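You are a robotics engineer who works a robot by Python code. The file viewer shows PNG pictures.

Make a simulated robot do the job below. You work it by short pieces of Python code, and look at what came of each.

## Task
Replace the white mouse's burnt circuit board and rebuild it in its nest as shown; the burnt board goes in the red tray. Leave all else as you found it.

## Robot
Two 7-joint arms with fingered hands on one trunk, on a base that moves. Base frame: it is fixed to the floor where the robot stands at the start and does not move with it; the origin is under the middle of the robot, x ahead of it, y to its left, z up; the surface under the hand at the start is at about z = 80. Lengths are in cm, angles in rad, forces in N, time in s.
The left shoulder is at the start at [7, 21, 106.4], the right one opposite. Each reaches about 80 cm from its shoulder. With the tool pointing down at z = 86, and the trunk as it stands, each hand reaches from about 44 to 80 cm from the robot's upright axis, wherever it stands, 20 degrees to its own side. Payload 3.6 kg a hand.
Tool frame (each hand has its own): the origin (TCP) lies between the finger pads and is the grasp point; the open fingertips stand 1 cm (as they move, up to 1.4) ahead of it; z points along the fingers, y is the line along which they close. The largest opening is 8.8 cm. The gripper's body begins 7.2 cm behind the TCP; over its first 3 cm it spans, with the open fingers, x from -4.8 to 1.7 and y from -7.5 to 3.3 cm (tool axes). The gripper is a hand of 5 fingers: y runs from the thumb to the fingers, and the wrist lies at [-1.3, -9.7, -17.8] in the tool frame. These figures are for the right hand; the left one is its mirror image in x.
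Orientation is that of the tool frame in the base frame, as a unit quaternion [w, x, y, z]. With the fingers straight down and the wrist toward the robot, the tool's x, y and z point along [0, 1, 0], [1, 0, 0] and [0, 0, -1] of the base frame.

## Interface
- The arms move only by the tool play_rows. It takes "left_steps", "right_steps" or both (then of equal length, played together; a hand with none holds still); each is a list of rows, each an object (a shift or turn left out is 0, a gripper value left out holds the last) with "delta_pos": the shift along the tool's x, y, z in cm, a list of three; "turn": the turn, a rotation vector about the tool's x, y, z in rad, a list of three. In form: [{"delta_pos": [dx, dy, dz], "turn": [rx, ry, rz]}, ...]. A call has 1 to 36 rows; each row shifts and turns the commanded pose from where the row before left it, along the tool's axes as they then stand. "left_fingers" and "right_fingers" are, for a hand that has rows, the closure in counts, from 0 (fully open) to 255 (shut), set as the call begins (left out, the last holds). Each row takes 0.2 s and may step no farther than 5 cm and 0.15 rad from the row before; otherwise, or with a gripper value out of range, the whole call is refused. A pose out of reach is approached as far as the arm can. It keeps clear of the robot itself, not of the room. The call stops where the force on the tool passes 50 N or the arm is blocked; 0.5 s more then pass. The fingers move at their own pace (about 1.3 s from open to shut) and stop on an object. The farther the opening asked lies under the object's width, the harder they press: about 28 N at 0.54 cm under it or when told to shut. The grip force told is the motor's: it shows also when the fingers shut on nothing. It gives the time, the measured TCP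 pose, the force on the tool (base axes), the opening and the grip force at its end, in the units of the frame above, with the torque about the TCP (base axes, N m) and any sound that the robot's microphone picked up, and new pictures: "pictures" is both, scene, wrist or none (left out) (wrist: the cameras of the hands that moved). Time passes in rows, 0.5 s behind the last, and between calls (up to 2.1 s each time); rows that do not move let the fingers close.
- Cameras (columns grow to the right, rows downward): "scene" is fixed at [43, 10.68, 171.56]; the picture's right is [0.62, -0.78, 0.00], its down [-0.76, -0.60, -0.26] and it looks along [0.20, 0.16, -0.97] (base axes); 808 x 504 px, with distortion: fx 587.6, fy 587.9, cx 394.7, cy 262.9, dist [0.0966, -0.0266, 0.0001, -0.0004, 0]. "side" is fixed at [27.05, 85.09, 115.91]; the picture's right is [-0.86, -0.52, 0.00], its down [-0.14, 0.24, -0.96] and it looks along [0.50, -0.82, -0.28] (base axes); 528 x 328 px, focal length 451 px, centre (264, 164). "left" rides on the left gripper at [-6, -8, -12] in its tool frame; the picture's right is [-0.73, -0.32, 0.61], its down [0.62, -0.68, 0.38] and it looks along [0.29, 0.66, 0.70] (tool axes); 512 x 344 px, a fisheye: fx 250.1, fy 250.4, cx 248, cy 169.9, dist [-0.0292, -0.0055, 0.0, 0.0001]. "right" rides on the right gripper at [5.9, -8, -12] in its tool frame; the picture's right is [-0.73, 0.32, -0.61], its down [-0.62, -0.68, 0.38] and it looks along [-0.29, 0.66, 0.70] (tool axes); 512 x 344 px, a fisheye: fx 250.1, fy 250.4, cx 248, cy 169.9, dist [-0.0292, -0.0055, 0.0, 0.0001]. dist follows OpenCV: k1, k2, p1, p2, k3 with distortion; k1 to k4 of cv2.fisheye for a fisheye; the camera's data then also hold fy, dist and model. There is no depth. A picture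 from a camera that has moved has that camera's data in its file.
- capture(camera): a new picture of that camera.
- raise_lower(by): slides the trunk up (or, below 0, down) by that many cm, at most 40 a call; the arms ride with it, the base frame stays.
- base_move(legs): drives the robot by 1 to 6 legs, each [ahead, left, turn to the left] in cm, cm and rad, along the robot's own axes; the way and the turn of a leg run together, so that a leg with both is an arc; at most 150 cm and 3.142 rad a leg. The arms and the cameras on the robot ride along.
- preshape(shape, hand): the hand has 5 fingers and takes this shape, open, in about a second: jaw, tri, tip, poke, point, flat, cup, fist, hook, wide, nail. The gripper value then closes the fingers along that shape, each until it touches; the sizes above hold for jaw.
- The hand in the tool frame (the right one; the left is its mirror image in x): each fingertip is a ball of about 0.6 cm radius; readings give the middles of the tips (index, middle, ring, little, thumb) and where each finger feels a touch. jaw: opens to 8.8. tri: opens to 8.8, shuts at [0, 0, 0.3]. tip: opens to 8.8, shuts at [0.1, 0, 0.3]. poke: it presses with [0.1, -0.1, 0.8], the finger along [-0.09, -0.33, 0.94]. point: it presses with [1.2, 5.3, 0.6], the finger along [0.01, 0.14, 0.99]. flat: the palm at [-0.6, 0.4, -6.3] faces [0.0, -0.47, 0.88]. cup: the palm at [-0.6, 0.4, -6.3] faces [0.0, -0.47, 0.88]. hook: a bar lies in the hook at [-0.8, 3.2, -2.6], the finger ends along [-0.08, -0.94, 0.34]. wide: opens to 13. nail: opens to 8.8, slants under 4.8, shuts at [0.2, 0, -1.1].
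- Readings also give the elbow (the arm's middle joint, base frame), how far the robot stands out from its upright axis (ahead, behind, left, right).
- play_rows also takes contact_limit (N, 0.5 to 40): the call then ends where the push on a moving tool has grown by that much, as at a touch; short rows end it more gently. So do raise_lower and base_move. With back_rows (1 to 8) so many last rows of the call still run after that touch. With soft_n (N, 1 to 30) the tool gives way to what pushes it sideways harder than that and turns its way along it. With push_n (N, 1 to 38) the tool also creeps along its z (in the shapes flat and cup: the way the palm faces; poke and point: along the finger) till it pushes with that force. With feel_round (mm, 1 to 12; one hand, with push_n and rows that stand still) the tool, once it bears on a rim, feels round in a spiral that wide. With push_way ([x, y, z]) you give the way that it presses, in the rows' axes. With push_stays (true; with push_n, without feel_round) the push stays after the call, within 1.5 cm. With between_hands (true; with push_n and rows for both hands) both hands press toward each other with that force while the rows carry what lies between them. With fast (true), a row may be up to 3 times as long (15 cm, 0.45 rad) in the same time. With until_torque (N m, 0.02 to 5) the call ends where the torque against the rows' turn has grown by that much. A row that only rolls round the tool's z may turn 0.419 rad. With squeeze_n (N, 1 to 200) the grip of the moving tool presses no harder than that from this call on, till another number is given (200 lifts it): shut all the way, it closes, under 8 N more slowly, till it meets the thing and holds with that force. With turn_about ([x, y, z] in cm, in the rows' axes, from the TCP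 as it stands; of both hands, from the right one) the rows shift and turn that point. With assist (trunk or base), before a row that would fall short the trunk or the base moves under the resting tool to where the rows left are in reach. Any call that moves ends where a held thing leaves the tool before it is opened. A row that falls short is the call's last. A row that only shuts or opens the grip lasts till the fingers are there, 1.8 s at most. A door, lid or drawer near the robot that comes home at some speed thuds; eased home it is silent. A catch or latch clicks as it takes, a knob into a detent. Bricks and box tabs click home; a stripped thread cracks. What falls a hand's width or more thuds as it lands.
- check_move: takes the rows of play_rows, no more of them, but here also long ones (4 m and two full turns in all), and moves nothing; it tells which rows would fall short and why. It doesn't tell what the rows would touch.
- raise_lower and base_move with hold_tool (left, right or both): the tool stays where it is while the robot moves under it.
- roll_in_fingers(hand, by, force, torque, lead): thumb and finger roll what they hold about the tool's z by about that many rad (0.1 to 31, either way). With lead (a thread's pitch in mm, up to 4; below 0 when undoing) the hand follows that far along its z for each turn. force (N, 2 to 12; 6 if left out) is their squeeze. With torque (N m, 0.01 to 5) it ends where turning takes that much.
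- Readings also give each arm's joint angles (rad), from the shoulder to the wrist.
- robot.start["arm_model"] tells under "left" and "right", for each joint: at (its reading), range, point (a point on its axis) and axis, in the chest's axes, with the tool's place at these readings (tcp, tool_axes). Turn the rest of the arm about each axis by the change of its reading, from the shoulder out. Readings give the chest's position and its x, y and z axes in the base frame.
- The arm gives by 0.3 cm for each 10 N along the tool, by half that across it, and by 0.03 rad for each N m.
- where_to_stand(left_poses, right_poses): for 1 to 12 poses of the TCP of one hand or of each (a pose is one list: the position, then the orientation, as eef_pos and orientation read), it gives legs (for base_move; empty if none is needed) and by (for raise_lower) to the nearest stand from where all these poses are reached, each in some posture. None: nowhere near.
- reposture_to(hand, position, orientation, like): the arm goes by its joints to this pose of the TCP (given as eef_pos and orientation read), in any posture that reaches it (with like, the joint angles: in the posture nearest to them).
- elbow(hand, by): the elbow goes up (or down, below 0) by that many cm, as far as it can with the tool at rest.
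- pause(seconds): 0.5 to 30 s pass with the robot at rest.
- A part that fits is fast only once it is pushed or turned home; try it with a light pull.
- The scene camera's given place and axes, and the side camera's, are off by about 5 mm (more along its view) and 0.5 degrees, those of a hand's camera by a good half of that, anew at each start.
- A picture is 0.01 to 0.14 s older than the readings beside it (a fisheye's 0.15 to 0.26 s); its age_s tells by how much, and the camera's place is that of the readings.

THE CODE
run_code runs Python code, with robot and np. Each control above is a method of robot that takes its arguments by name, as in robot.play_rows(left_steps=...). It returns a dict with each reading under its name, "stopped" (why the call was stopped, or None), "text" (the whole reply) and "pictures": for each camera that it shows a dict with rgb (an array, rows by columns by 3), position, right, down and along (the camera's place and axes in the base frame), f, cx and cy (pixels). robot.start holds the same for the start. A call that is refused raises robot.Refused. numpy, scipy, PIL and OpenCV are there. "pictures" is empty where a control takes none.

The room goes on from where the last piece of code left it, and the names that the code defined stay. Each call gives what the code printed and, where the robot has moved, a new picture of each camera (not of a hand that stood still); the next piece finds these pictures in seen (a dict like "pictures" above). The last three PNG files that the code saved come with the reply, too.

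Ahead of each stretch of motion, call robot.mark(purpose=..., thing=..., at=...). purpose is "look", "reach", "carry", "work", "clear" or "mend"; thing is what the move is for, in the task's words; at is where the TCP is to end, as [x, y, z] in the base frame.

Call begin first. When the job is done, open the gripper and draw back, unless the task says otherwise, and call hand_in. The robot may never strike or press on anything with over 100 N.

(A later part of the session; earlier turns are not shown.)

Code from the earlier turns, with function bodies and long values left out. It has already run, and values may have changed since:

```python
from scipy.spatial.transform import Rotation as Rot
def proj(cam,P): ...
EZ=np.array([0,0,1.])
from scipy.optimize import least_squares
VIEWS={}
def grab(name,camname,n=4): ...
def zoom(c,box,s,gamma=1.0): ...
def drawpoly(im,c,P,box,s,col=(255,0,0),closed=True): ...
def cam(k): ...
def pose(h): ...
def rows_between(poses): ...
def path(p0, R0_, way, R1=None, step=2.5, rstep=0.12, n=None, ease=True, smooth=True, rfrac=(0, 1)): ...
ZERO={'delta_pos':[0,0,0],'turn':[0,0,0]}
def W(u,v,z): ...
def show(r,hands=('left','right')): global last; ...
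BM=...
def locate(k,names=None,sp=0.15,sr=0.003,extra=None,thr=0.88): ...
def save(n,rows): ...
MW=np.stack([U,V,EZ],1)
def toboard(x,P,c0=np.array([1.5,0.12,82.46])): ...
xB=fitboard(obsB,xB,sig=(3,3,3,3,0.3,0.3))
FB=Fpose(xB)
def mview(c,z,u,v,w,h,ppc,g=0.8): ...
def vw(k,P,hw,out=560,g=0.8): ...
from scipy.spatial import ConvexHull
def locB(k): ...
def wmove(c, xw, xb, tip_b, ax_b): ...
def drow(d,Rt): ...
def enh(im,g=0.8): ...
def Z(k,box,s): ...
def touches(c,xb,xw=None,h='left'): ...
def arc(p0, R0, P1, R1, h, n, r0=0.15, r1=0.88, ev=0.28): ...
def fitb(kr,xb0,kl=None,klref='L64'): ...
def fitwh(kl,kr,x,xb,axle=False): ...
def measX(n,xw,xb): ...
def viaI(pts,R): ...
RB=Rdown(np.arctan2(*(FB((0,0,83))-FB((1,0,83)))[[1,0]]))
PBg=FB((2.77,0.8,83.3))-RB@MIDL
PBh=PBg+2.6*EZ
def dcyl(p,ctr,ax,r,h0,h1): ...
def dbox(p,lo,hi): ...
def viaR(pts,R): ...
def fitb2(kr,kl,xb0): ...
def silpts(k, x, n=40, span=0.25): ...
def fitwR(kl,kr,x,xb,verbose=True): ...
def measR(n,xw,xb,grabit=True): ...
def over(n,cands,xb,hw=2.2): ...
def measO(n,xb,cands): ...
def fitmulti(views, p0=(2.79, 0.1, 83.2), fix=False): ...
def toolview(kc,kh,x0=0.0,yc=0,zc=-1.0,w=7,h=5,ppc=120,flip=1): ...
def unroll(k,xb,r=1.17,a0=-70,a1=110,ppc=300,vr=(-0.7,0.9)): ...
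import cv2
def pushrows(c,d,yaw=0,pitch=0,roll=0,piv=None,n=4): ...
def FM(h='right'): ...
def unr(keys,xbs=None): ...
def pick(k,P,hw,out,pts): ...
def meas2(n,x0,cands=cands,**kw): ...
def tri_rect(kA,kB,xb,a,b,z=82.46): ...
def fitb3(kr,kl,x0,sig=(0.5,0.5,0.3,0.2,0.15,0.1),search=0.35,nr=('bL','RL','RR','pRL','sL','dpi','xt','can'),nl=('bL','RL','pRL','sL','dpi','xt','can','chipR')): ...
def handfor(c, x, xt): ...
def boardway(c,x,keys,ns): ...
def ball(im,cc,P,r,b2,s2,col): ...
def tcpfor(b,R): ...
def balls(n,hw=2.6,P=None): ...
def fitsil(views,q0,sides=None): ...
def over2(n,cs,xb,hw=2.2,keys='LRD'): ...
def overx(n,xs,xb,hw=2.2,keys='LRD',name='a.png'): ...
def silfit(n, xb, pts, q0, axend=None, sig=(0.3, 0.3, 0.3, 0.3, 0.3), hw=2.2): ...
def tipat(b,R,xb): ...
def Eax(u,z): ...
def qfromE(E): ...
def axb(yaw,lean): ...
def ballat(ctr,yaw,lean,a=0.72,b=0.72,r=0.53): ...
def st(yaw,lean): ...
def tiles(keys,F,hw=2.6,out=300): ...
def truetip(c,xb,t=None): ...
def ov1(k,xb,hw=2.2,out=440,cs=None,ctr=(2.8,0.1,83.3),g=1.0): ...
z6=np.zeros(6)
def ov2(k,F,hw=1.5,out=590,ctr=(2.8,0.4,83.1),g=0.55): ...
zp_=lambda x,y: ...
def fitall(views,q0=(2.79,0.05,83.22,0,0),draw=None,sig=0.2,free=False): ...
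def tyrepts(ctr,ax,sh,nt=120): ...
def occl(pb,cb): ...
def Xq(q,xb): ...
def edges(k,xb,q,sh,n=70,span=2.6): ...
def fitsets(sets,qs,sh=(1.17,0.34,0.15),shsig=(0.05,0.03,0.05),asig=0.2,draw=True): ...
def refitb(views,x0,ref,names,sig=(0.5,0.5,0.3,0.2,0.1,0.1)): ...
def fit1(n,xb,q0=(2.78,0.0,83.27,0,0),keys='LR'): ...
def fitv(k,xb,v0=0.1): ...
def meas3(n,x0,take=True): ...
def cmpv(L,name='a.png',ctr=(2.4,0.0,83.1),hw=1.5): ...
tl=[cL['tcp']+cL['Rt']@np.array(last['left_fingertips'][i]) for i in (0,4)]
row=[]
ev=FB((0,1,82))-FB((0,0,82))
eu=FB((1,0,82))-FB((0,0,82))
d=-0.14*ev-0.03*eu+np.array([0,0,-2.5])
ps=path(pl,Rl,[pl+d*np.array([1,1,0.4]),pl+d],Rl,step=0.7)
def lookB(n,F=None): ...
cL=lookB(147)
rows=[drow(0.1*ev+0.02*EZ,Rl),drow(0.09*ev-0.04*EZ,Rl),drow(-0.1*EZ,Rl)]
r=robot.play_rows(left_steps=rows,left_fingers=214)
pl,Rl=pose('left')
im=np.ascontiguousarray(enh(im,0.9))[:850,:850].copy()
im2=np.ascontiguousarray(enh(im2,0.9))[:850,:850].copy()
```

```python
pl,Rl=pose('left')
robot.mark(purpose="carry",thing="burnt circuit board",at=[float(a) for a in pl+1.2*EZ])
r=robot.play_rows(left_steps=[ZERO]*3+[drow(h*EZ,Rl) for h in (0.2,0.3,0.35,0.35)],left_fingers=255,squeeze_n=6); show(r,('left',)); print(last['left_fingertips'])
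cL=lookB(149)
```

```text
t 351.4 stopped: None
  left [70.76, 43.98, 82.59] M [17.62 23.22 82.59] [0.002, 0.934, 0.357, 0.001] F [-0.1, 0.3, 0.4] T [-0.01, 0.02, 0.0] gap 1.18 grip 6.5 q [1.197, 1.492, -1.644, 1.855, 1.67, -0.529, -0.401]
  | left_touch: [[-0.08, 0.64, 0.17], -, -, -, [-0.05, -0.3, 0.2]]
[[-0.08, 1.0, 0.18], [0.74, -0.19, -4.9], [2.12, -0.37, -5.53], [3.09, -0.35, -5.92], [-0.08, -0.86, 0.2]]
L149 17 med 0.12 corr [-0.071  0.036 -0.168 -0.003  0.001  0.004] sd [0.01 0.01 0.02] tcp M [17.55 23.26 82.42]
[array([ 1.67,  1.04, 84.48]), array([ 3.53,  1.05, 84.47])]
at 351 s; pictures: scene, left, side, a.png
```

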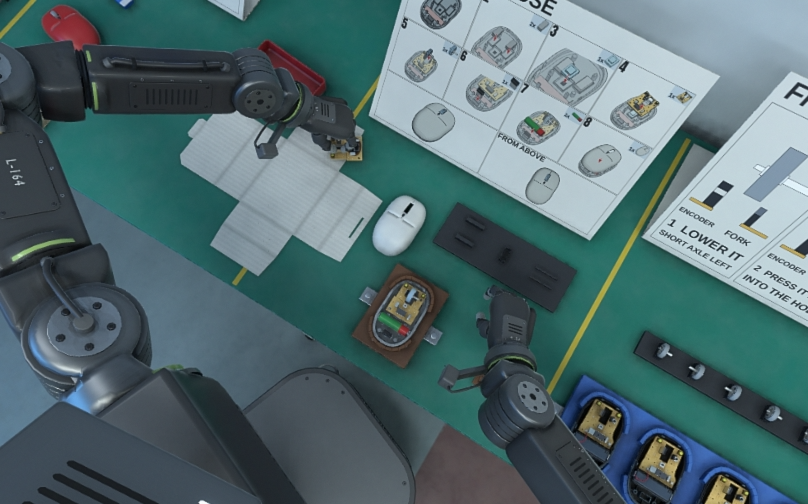

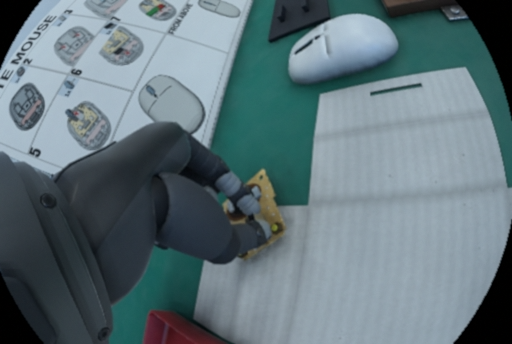

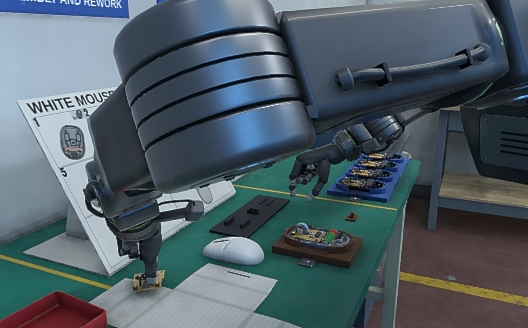

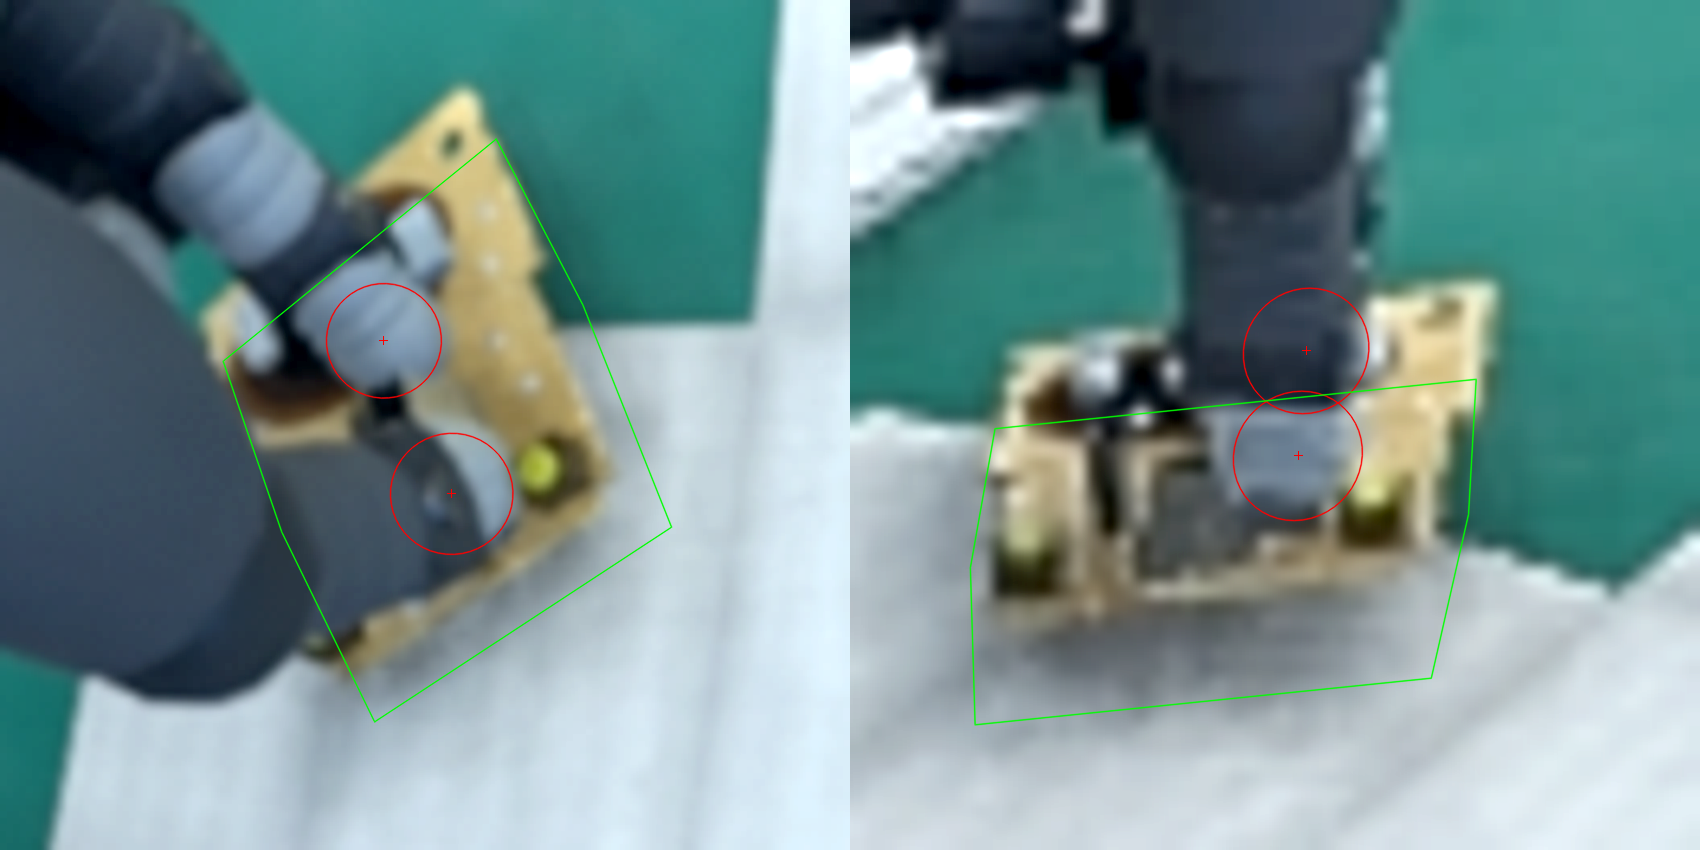

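```python
pl,Rl=pose('left')
PT=np.array([72.8,60.1,82.5])
ps=path(pl,Rl,[np.array([70.9,45.0,85.3]),np.array([71.6,51,85.5]),np.array([72.6,59.0,85.5]),np.array([72.8,60.1,84.6]),PT],Rl,step=1.5)
print(len(ps),robot.check_move(left_steps=rows_between(ps))['text'].split('\n')[0]); print(np.array([p for p,R in ps]).round(1).tolist())
robot.mark(purpose="carry",thing="burnt circuit board (to the red tray)",at=[72.8,60.1,81.6])
r=robot.play_rows(left_steps=rows_between(ps)); show(r,('left',)); print(last['left_fingertips'])
grab('L150','left',n=4); grab('D150','side',n=4)
save('a.png',[[zoom(VIEWS['L150'],(130,100,380,330),3.5),zoom(VIEWS['D150'],(0,200,140,328),6.29)]])
```

```text
19 every row is in reach
[[70.8, 44.0, 82.6], [70.8, 44.2, 83.1], [70.8, 44.5, 83.8], [70.9, 45.0, 84.6], [71.0, 45.8, 85.1], [71.1, 47.0, 85.3], [71.3, 48.2, 85.4], [71.4, 49.6, 85.4], [71.6, 51.0, 85.5], [71.8, 52.4, 85.5], [72.0, 53.9, 85.5], [72.1, 55.3, 85.5], [72.3, 56.6, 85.5], [72.5, 57.9, 85.4], [72.6, 59.0, 85.3], [72.8, 59.9, 84.7], [72.8, 60.1, 83.8], [72.8, 60.1, 83.1], [72.8, 60.1, 82.5]]
t 356.2 stopped: None
  left [72.64, 59.87, 82.44] M [21.38 38.77 82.44] [0.002, 0.934, 0.357, 0.001] F [0.4, 0.6, 0.2] T [0.01, 0.0, 0.02] gap 1.18 grip 6.1 q [1.131, 1.534, -1.599, 1.353, 2.356, -0.763, -1.246]
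  | left_touch: [[-0.09, 0.63, 0.21], -, -, -, [-0.01, -0.27, 0.2]]
[[-0.08, 1.0, 0.18], [0.74, -0.19, -4.9], [2.12, -0.37, -5.53], [3.09, -0.35, -5.92], [-0.08, -0.86, 0.2]]
at 356 s; pictures: scene, left, side, a.png
```

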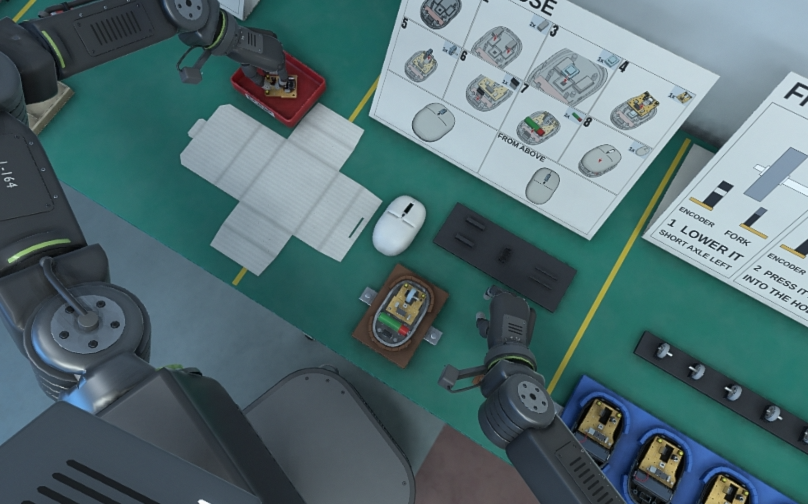

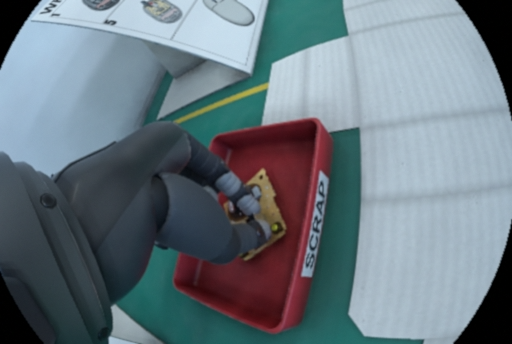

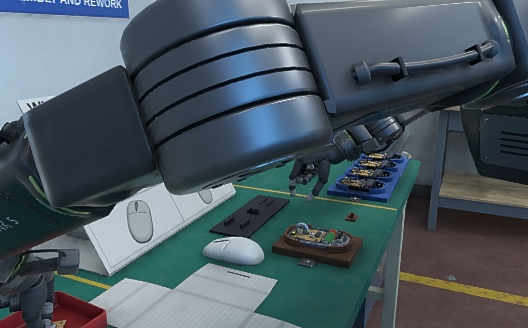

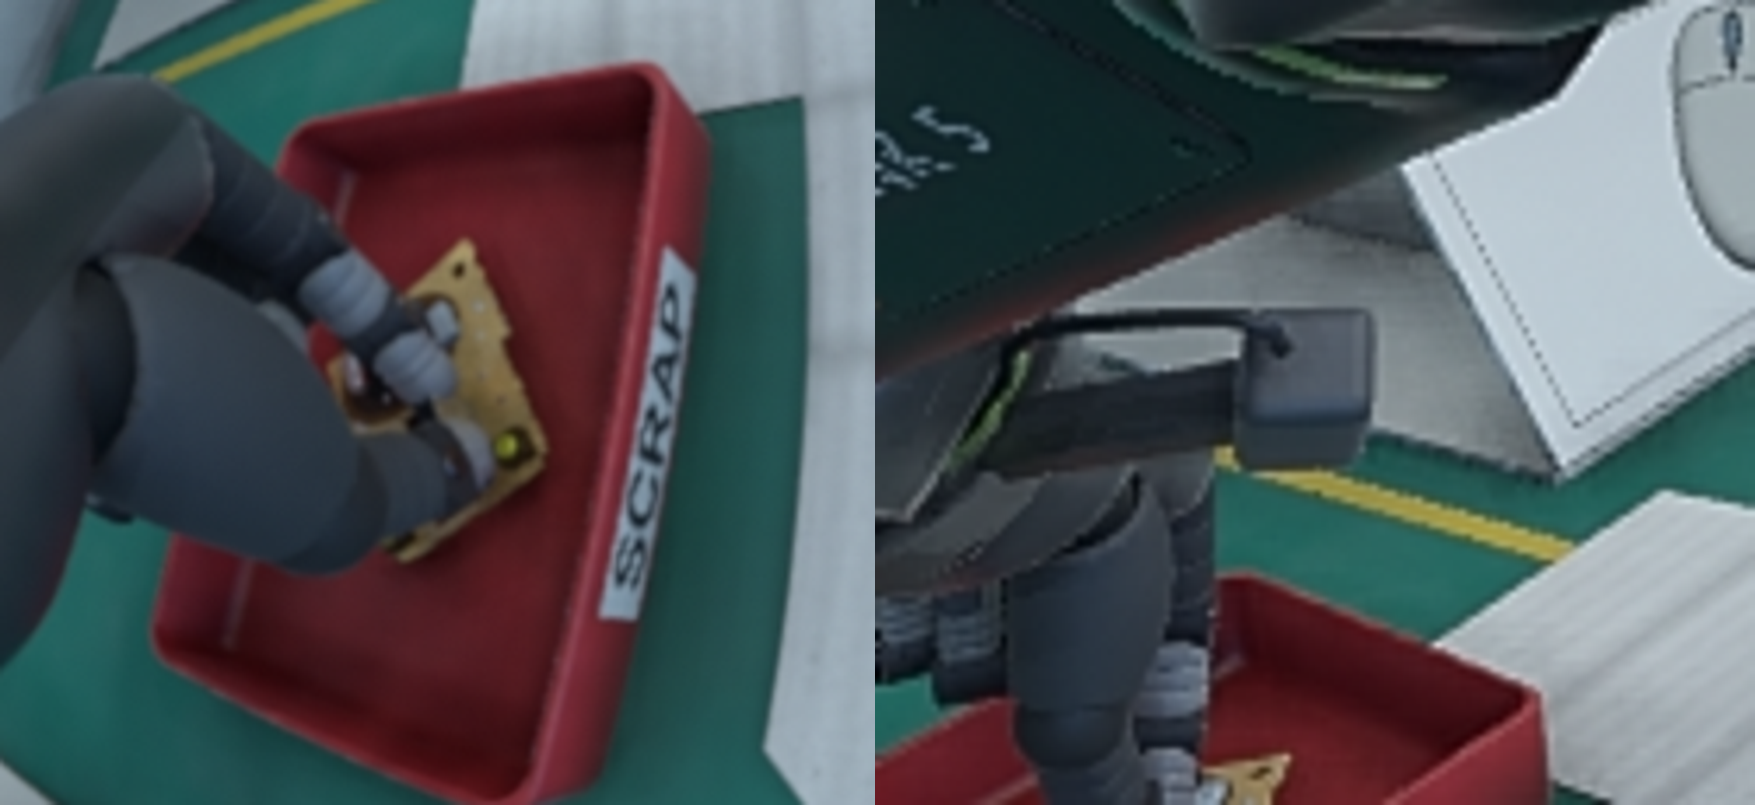

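```python
pl,Rl=pose('left')
r=robot.play_rows(left_steps=[drow(-0.28*EZ,Rl)]*5,contact_limit=2.5); show(r,('left',))
grab('L151','left',n=4)
save('a.png',[[zoom(VIEWS['L151'],(170,130,340,300),5),zoom(VIEWS['L147'],(170,130,340,300),5)]])
```

```text
t 357.8 stopped: stopped in row 5 (left hand): the force on the tool changed by as much as was asked; the commanded pose now lies on the row's line, as far along as the tool got
  left [72.79, 59.95, 81.66] M [21.54 38.83 81.66] [0.002, 0.934, 0.357, 0.0] F [0.0, -1.2, 1.3] T [-0.02, 0.01, 0.02] gap 1.23 grip 6.5 q [1.112, 1.518, -1.6, 1.33, 2.382, -0.752, -1.276]
  | left_touch: [[-0.16, 0.63, 0.3], -, -, -, [-0.1, -0.3, 0.18]]
  | stopped in row 5 (left hand): the force on the tool changed by as much as was asked; the commanded pose now lies on the row's line, as far along as the tool got
at 358 s; pictures: scene, left, side, a.png
```

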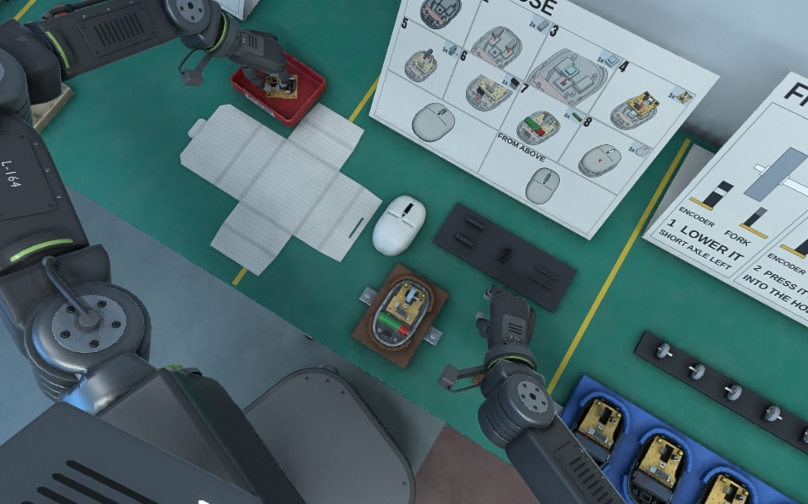

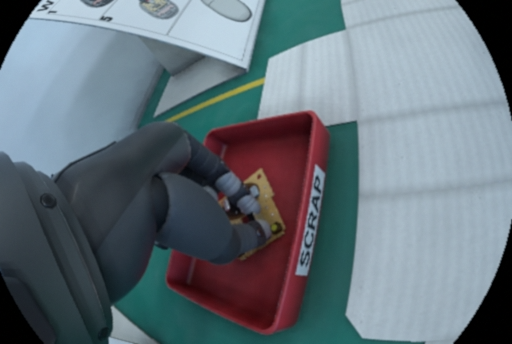

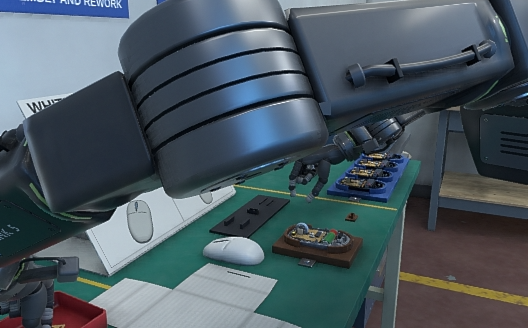

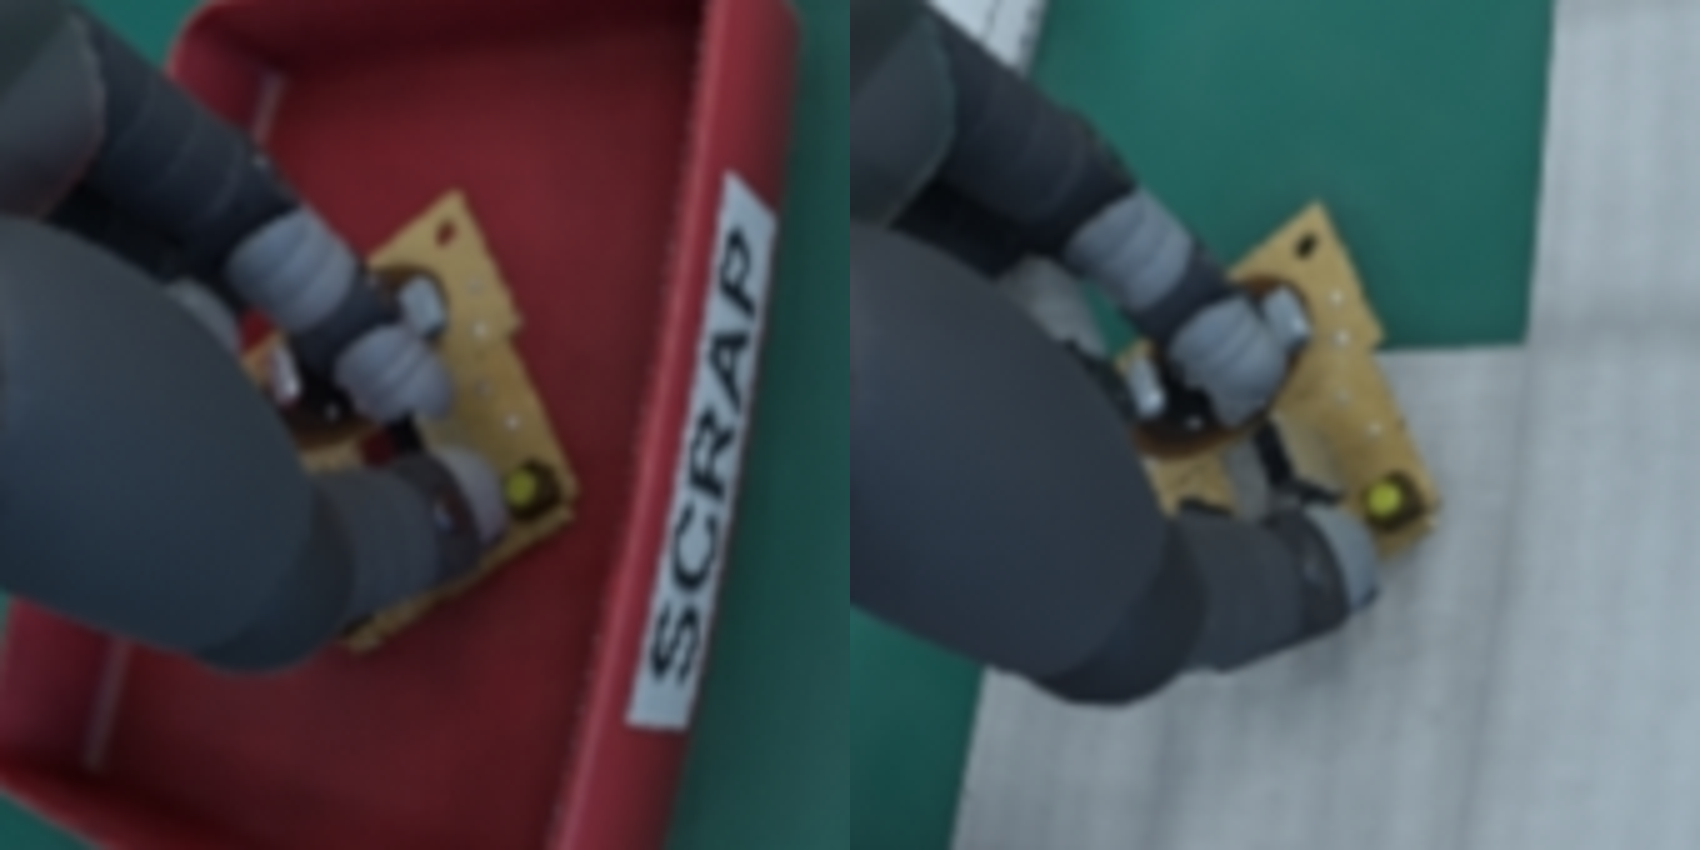

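```python
ks=['L1','L2','L3','R5','R0','S0']
save('a.png',[[mview(cam(k),84.3,0,0,8,13,72,1.6) for k in ks[:3]]])
def gv(k,P,hw,out=590,g=1.6):
    cc,b2,s2,im=vw(k,P,hw,out,g); im=np.ascontiguousarray(im[:out,:out]); 
    if im.shape[0]<out or im.shape[1]<out: im=np.pad(im,((0,out-im.shape[0]),(0,out-im.shape[1]),(0,0)))
    cv2.putText(im,k,(5,20),0,0.7,(255,255,0),2); return cc,b2,s2,im
save('b.png',[[gv(k,W(0,0,83.5),7)[3] for k in ('L1','L2','R5')],[gv(k,W(0,0,83.5),7)[3] for k in ('D0','R0','S0')]])
save('c.png',[[gv(k,W(12.5,7.8,81.2),7)[3] for k in ('L146','L145','R145')],[gv(k,W(12.5,7.8,81.2),7)[3] for k in ('D146','L41','S146')]])
```

```text
at 358 s; pictures: a.png, b.png, c.png
```

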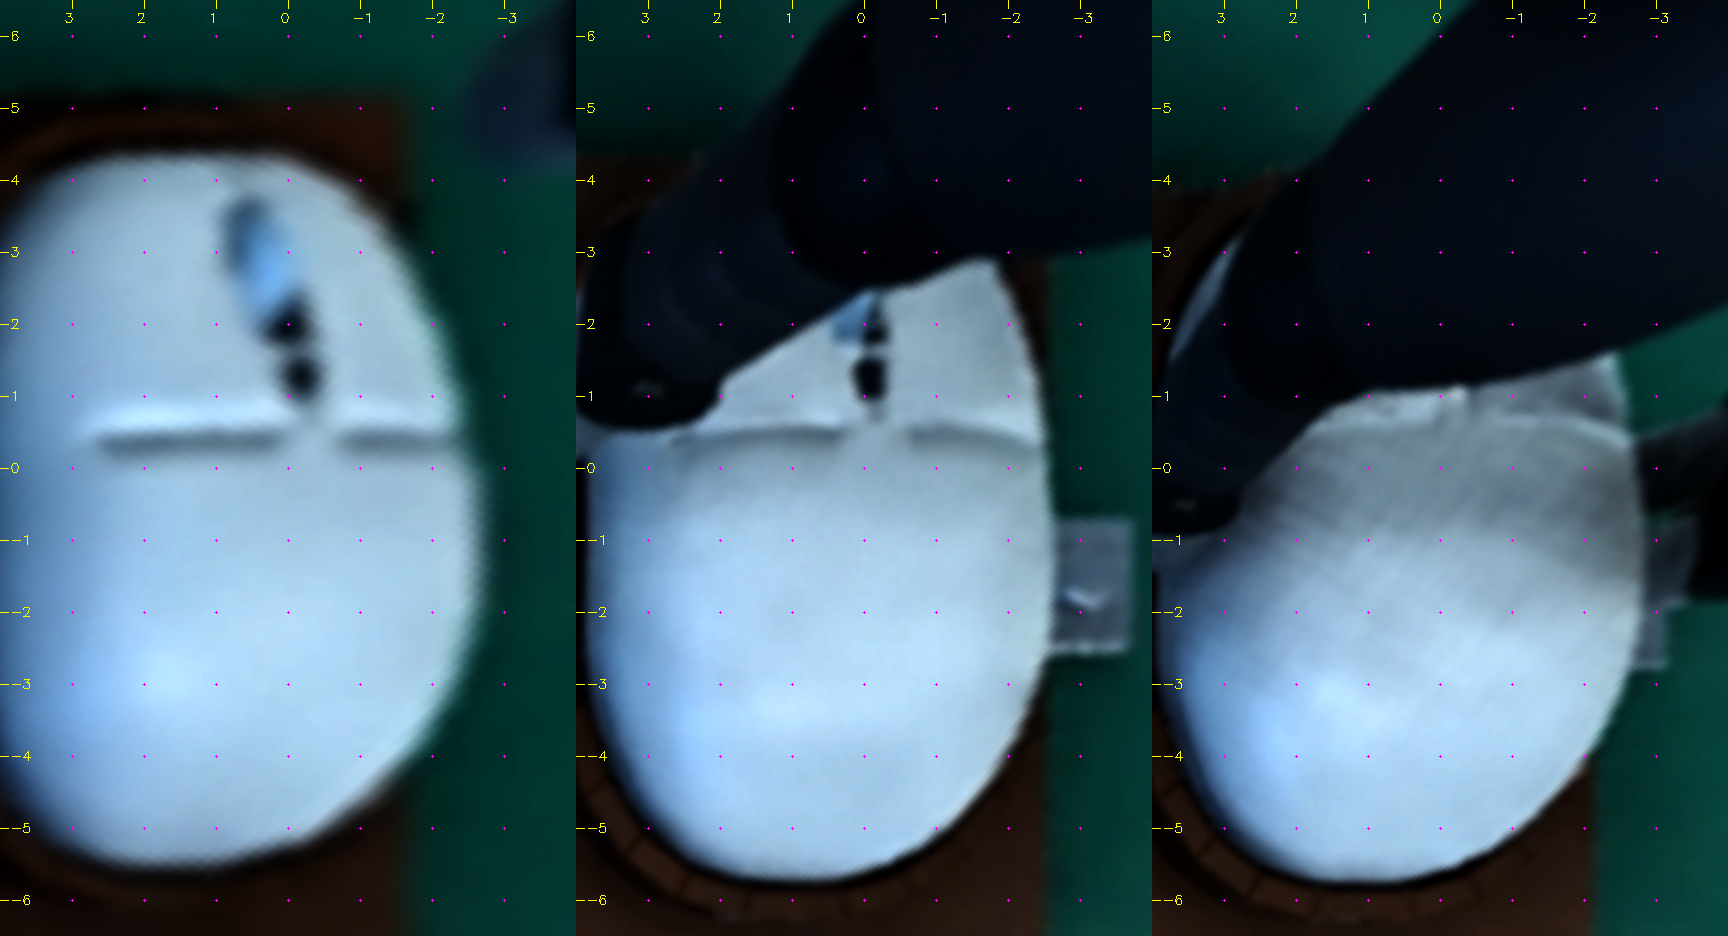

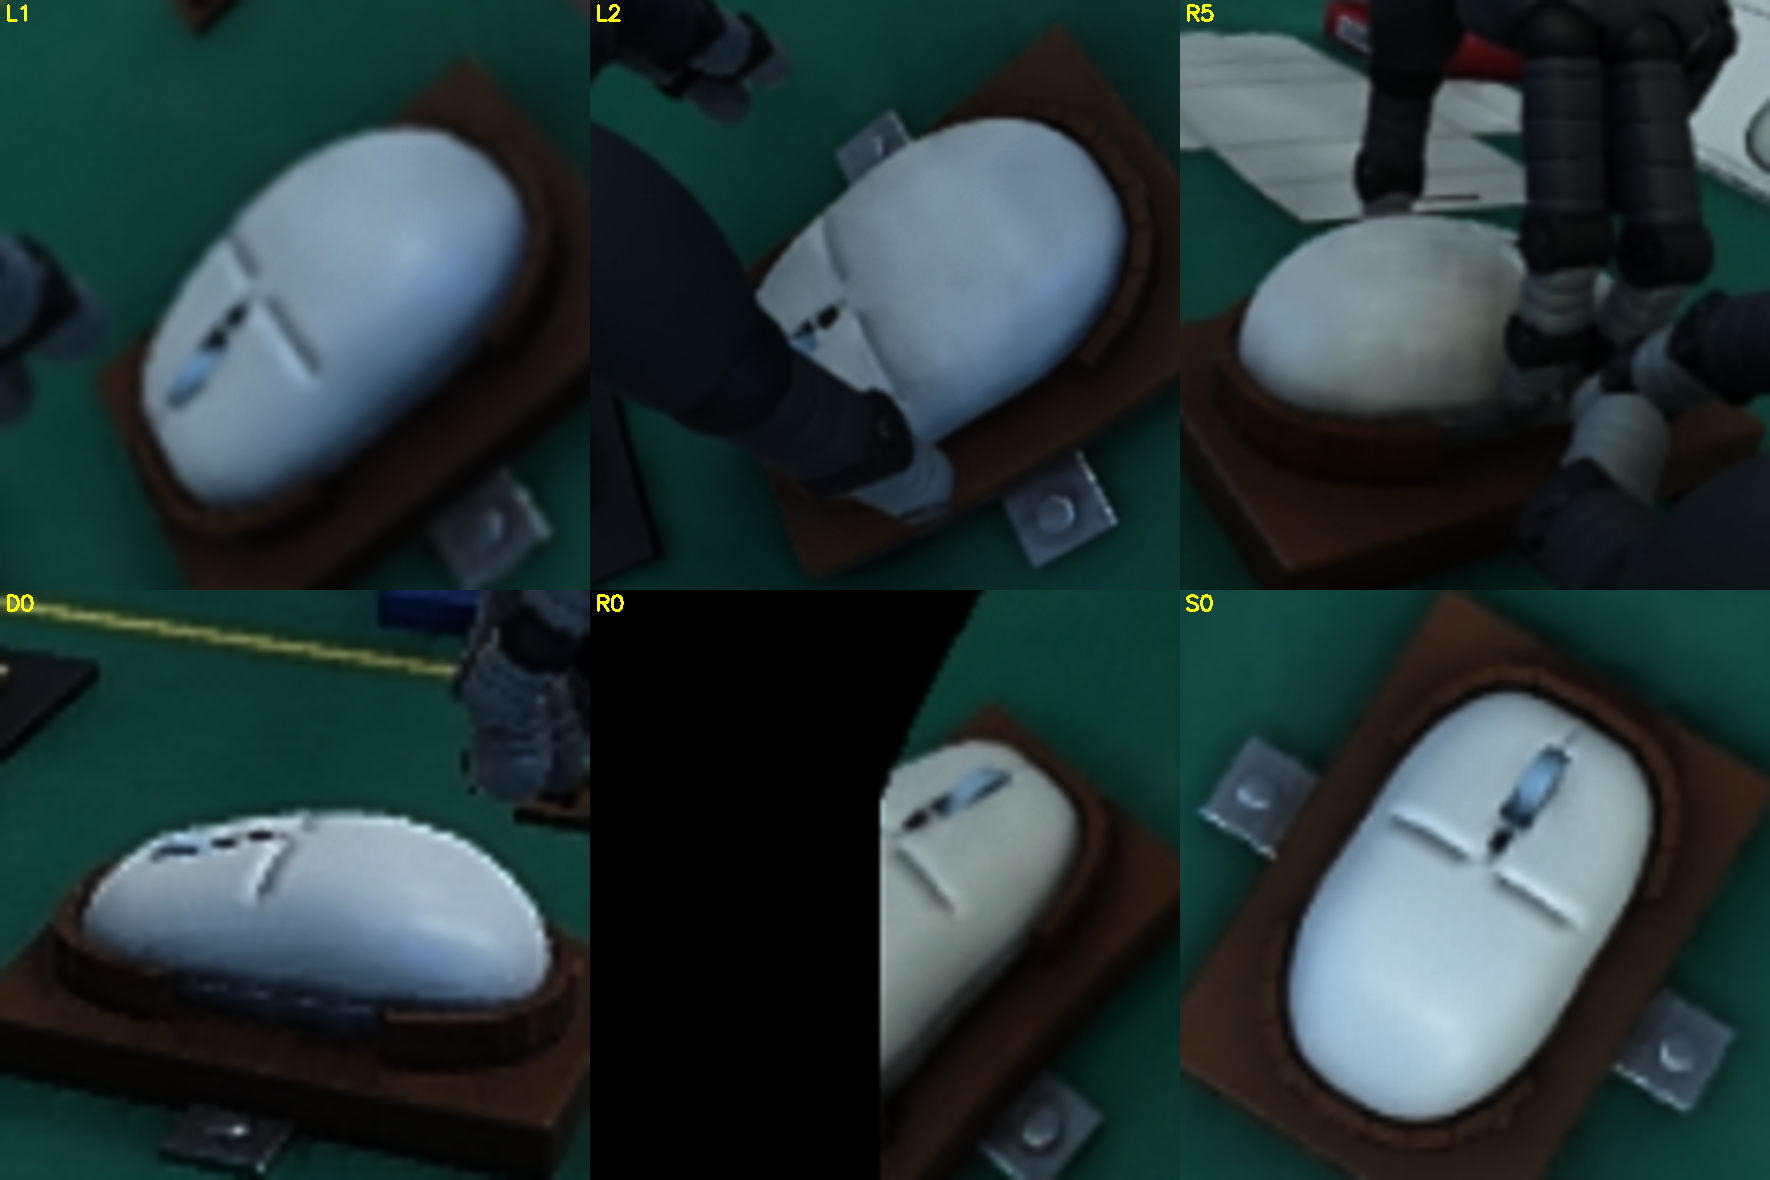

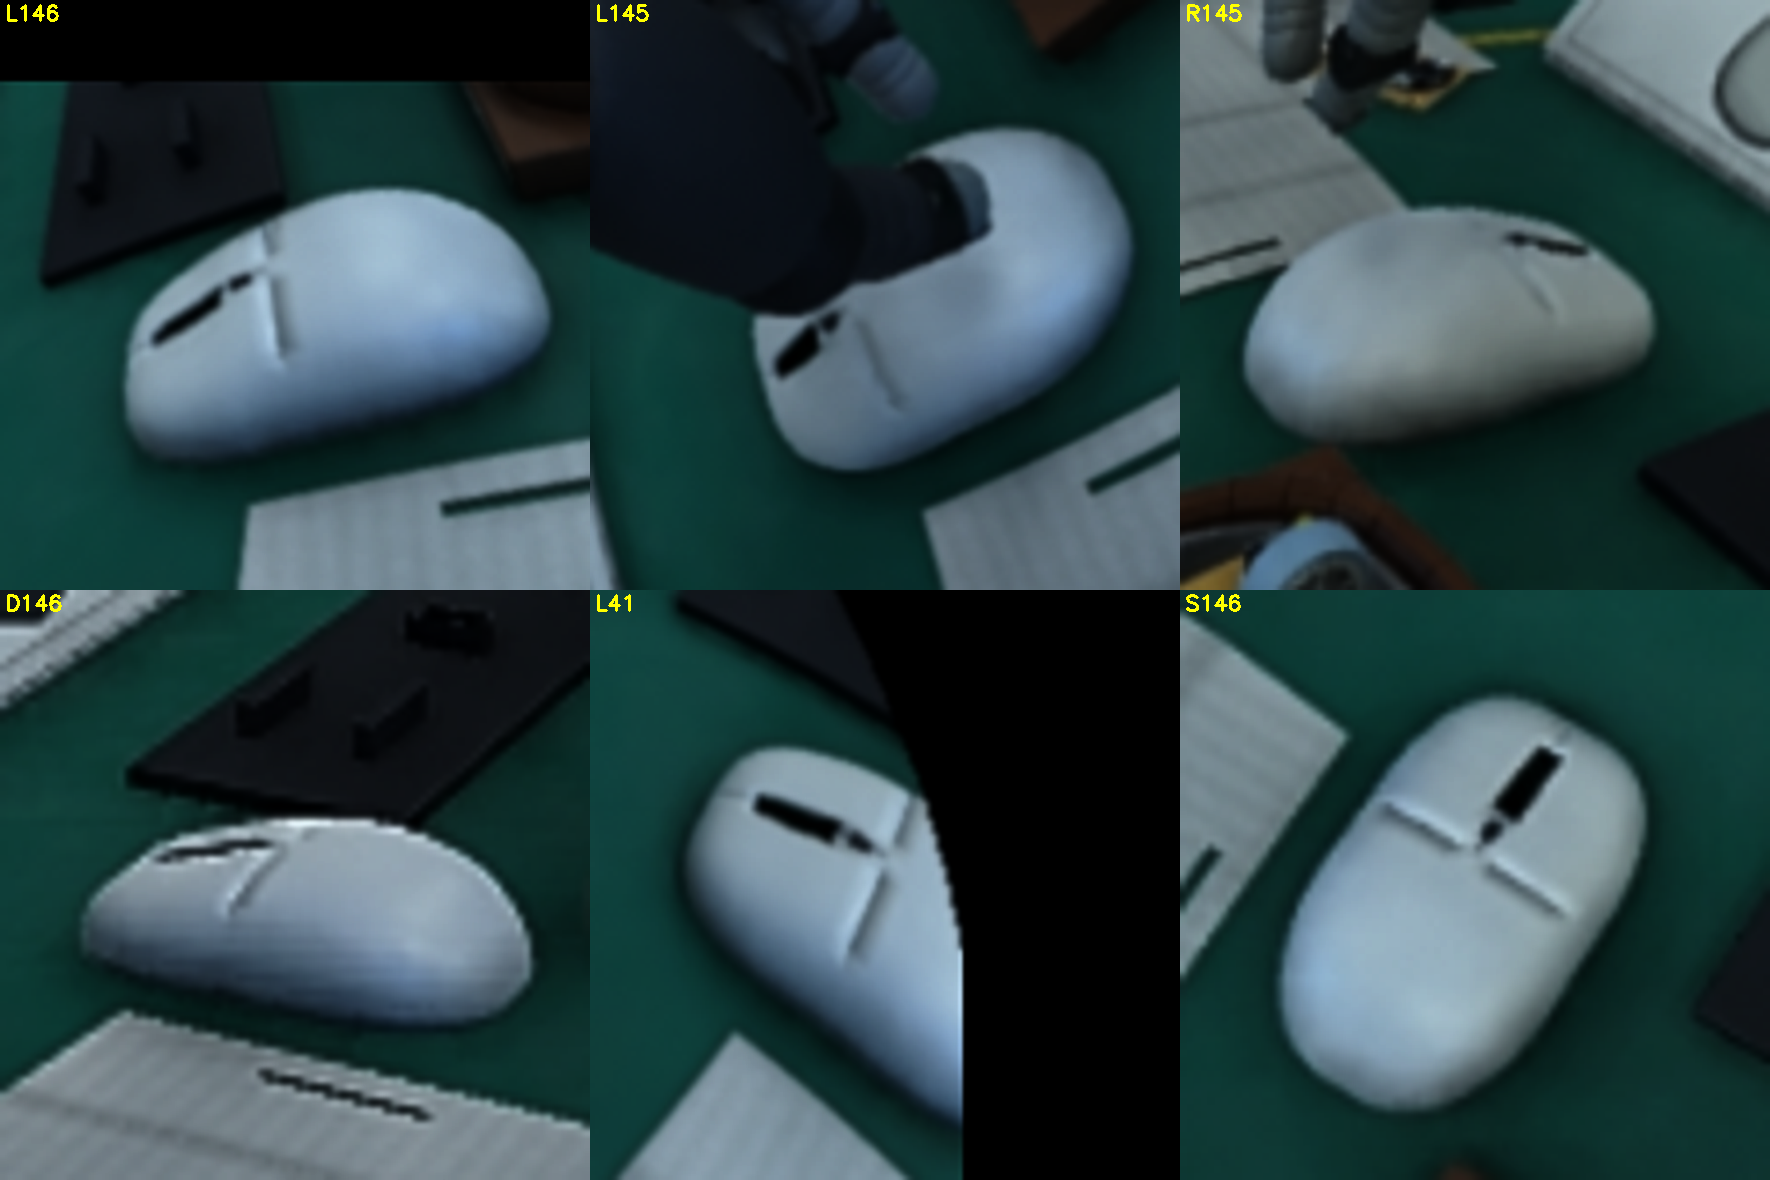

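```python
CC0=np.array([0,0,82.35])
def coverpts(sh,ns=41,nt=15):
    uc,vc,L,Wd,a1,pf,prr,H,b1,b2,qf,qr,e,z0=sh
    s=np.sin(np.linspace(-np.pi/2,np.pi/2,ns)); p=np.where(s>0,pf,prr); q=np.where(s>0,qf,qr)
    w=Wd*(1+a1*s)*np.clip(1-np.abs(s)**p,1e-9,1)**(1/p); h=H*(1+b1*s+b2*s*s)*np.clip(1-np.abs(s)**q,1e-9,1)**(1/q)
    t=np.linspace(0,np.pi,nt); cy=np.sign(np.cos(t))*np.abs(np.cos(t))**(2/e); cz=np.abs(np.sin(t))**(2/e)
    P=np.stack([np.repeat(uc+L*s,nt),(vc+w[:,None]*cy).ravel(),(z0+h[:,None]*cz).ravel()],1); return P
def Cw(x,P):
    Rm=(Rot.from_rotvec([0,0,x[3]])*Rot.from_rotvec([x[4],x[5],0])).as_matrix()
    return W(0,0,0)+(CC0+x[:3]+(np.atleast_2d(P)-CC0)@Rm.T)@MW.T
def cedges(k,x,sh,n=110,span=None,hide=None):
    cc=cam(k); P3=coverpts(sh,61,25); Pw=Cw(x,P3); P=proj(cc,Pw); hv=ConvexHull(P).vertices; hv=np.r_[hv,hv[:1]]; H=P[hv]; H3=P3[hv]
    ppc=np.linalg.norm(proj(cc,Pw.mean(0)+0.1*cc['right'])[0]-proj(cc,Pw.mean(0))[0])*10; sp=max(2.5,(span or 0.3)*ppc)
    d=np.r_[0,np.cumsum(np.linalg.norm(np.diff(H,axis=0),axis=1))]; g=lambda s,A:np.array([np.interp(s%d[-1],d,A[:,i]) for i in range(A.shape[1])])
    im=cc['rgb'].astype(np.float32); hh,ww=im.shape[:2]; out=[]; rr=np.linspace(-sp-2,sp+2,81); st_=rr[1]-rr[0]; m=int(round(2.0/st_))
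    for t in np.linspace(0,d[-1],n,endpoint=False):
        p=g(t,H); p3=g(t,H3)
        if not(6<p[0]<ww-6 and 6<p[1]<hh-6): continue
        if hide is not None and hide(p3,p): continue
        tg=g(t+2,H)-g(t-2,H); nr=np.array([tg[1],-tg[0]]); nr/=np.linalg.norm(nr)
        if nr@(p-H.mean(0))<0: nr=-nr
        uv=(p+rr[:,None]*nr).astype(np.float32); pr=cv2.remap(im,uv[None,:,0],uv[None,:,1],cv2.INTER_CUBIC)[0]
        f=pr[:,0]*0.5+pr[:,2]*0.5; df=f[:-2*m]-f[2*m:]; i=int(df.argmax())+m; ci,co=pr[i-m],pr[i+m]
        if df.max()<18 or ci.max()<55 or ci[0]<0.62*ci[1] or ci[2]<0.85*ci[0] or i==m or i==len(f)-m-1: continue
        gr=-np.gradient(f)[i-m:i+m+1]; gr=np.clip(gr-0.4*gr.max(),0,None); j=(gr*np.arange(i-m,i+m+1)).sum()/gr.sum()
        out.append(p+np.interp(j,np.arange(81),rr)*nr)
    return np.array(out).reshape(-1,2)
def cres(k,x,sh,ob):
    if not len(ob): return []
    Hh=ConvexHull(proj(cam(k),Cw(x,coverpts(sh)))).equations; return list((ob@Hh[:,:2].T+Hh[:,2]).max(1)/0.4)
def cdraw(k,x,sh,ob=None,out=590,g=1.0,hw=7):
    cc,b2,s2,im=gv(k,Cw(x,[0,0,83.3])[0],hw,out,g); P=Cw(x,coverpts(sh,61,25)); drawpoly(im,cc,P[ConvexHull(proj(cc,P)).vertices],b2,s2,(255,255,0))
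    if ob is not None:
        for uv in ob: cv2.circle(im,(int((uv[0]+.5-b2[0])*s2),int((uv[1]+.5-b2[1])*s2)),2,(255,0,0),-1)
    return im
sh0=np.array([-0.2,0.1,5.4,3.27,0,2.8,2.4,2.8,-0.25,0,2.2,2.2,2.5,82.35]); shs=np.array([.3,.2,.3,.2,.1,1,1,.3,.2,.2,.7,.7,.7,.1])
HV=['L1','L2','S0','D0','R5','R0','L0']; PV=['L145','L146','L149','R145','D146','L41','S146','L58']
hideH=lambda k:(lambda p3,p: p3[2]<82.75 and k!='S0')
z=np.r_[sh0,12.5,7.75,-2.35,0,0,0]
for it in range(5):
    sp=(0.7,0.45,0.3,0.2,0.2)[it]
    obH={k:cedges(k,z6,z[:14],span=sp,hide=hideH(k)) for k in HV}; obP={k:cedges(k,z[14:],z[:14],span=sp) for k in PV}
    def res(z): return np.r_[sum([cres(k,z6,z[:14],o) for k,o in obH.items()],[]),sum([cres(k,z[14:],z[:14],o) for k,o in obP.items()],[]),(z[:14]-sh0)/shs,z[18:]/0.02]
    s_=least_squares(res,z,loss='cauchy',x_scale=np.r_[shs,.3,.3,.3,.05,.05,.05],max_nfev=12); z=s_.x
    print(it,z.round(3),np.median(np.abs(s_.fun))*.4)
CSH=z[:14].copy(); xC=z[14:].copy()
save('a.png',[[cdraw(k,z6,CSH,obH[k]) for k in HV[:3]],[cdraw(k,z6,CSH,obH[k]) for k in HV[3:6]]])
save('b.png',[[cdraw(k,xC,CSH,obP[k]) for k in PV[:3]],[cdraw(k,xC,CSH,obP[k]) for k in PV[3:6]]])
```

```text
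code290:5: RuntimeWarning: divide by zero encountered in power
  w=Wd*(1+a1*s)*np.clip(1-np.abs(s)**p,1e-9,1)**(1/p); h=H*(1+b1*s+b2*s*s)*np.clip(1-np.abs(s)**q,1e-9,1)**(1/q)
0 [-0.342  0.139  5.294  3.209 -0.004  3.293  2.59   2.574 -0.475  0.06
  2.548  1.507  2.744 82.562 12.491  7.997 -2.329 -0.006  0.036 -0.02 ] 0.20974587671616085
1 [-0.344  0.142  5.291  3.221 -0.     3.208  2.6    2.508 -0.536  0.218
  2.092  1.379  2.559 82.69  12.492  7.989 -2.353 -0.01   0.007 -0.019] 0.20728911326079924
2 [-0.344  0.141  5.29   3.217  0.001  3.226  2.61   2.504 -0.531  0.192
  2.144  1.394  2.572 82.684 12.491  7.991 -2.351 -0.009  0.008 -0.019] 0.21322580791050427
3 [-0.342  0.141  5.29   3.219 -0.001  3.227  2.603  2.5   -0.533  0.199
  2.121  1.39   2.574 82.687 12.487  7.989 -2.35  -0.01   0.009 -0.02 ] 0.2122664532611509
4 [-0.343  0.141  5.289  3.219 -0.     3.227  2.605  2.5   -0.531  0.188
  2.145  1.394  2.571 82.688 12.489  7.989 -2.35  -0.01   0.009 -0.02 ] 0.2117264358546116
at 358 s; pictures: a.png, b.png
```

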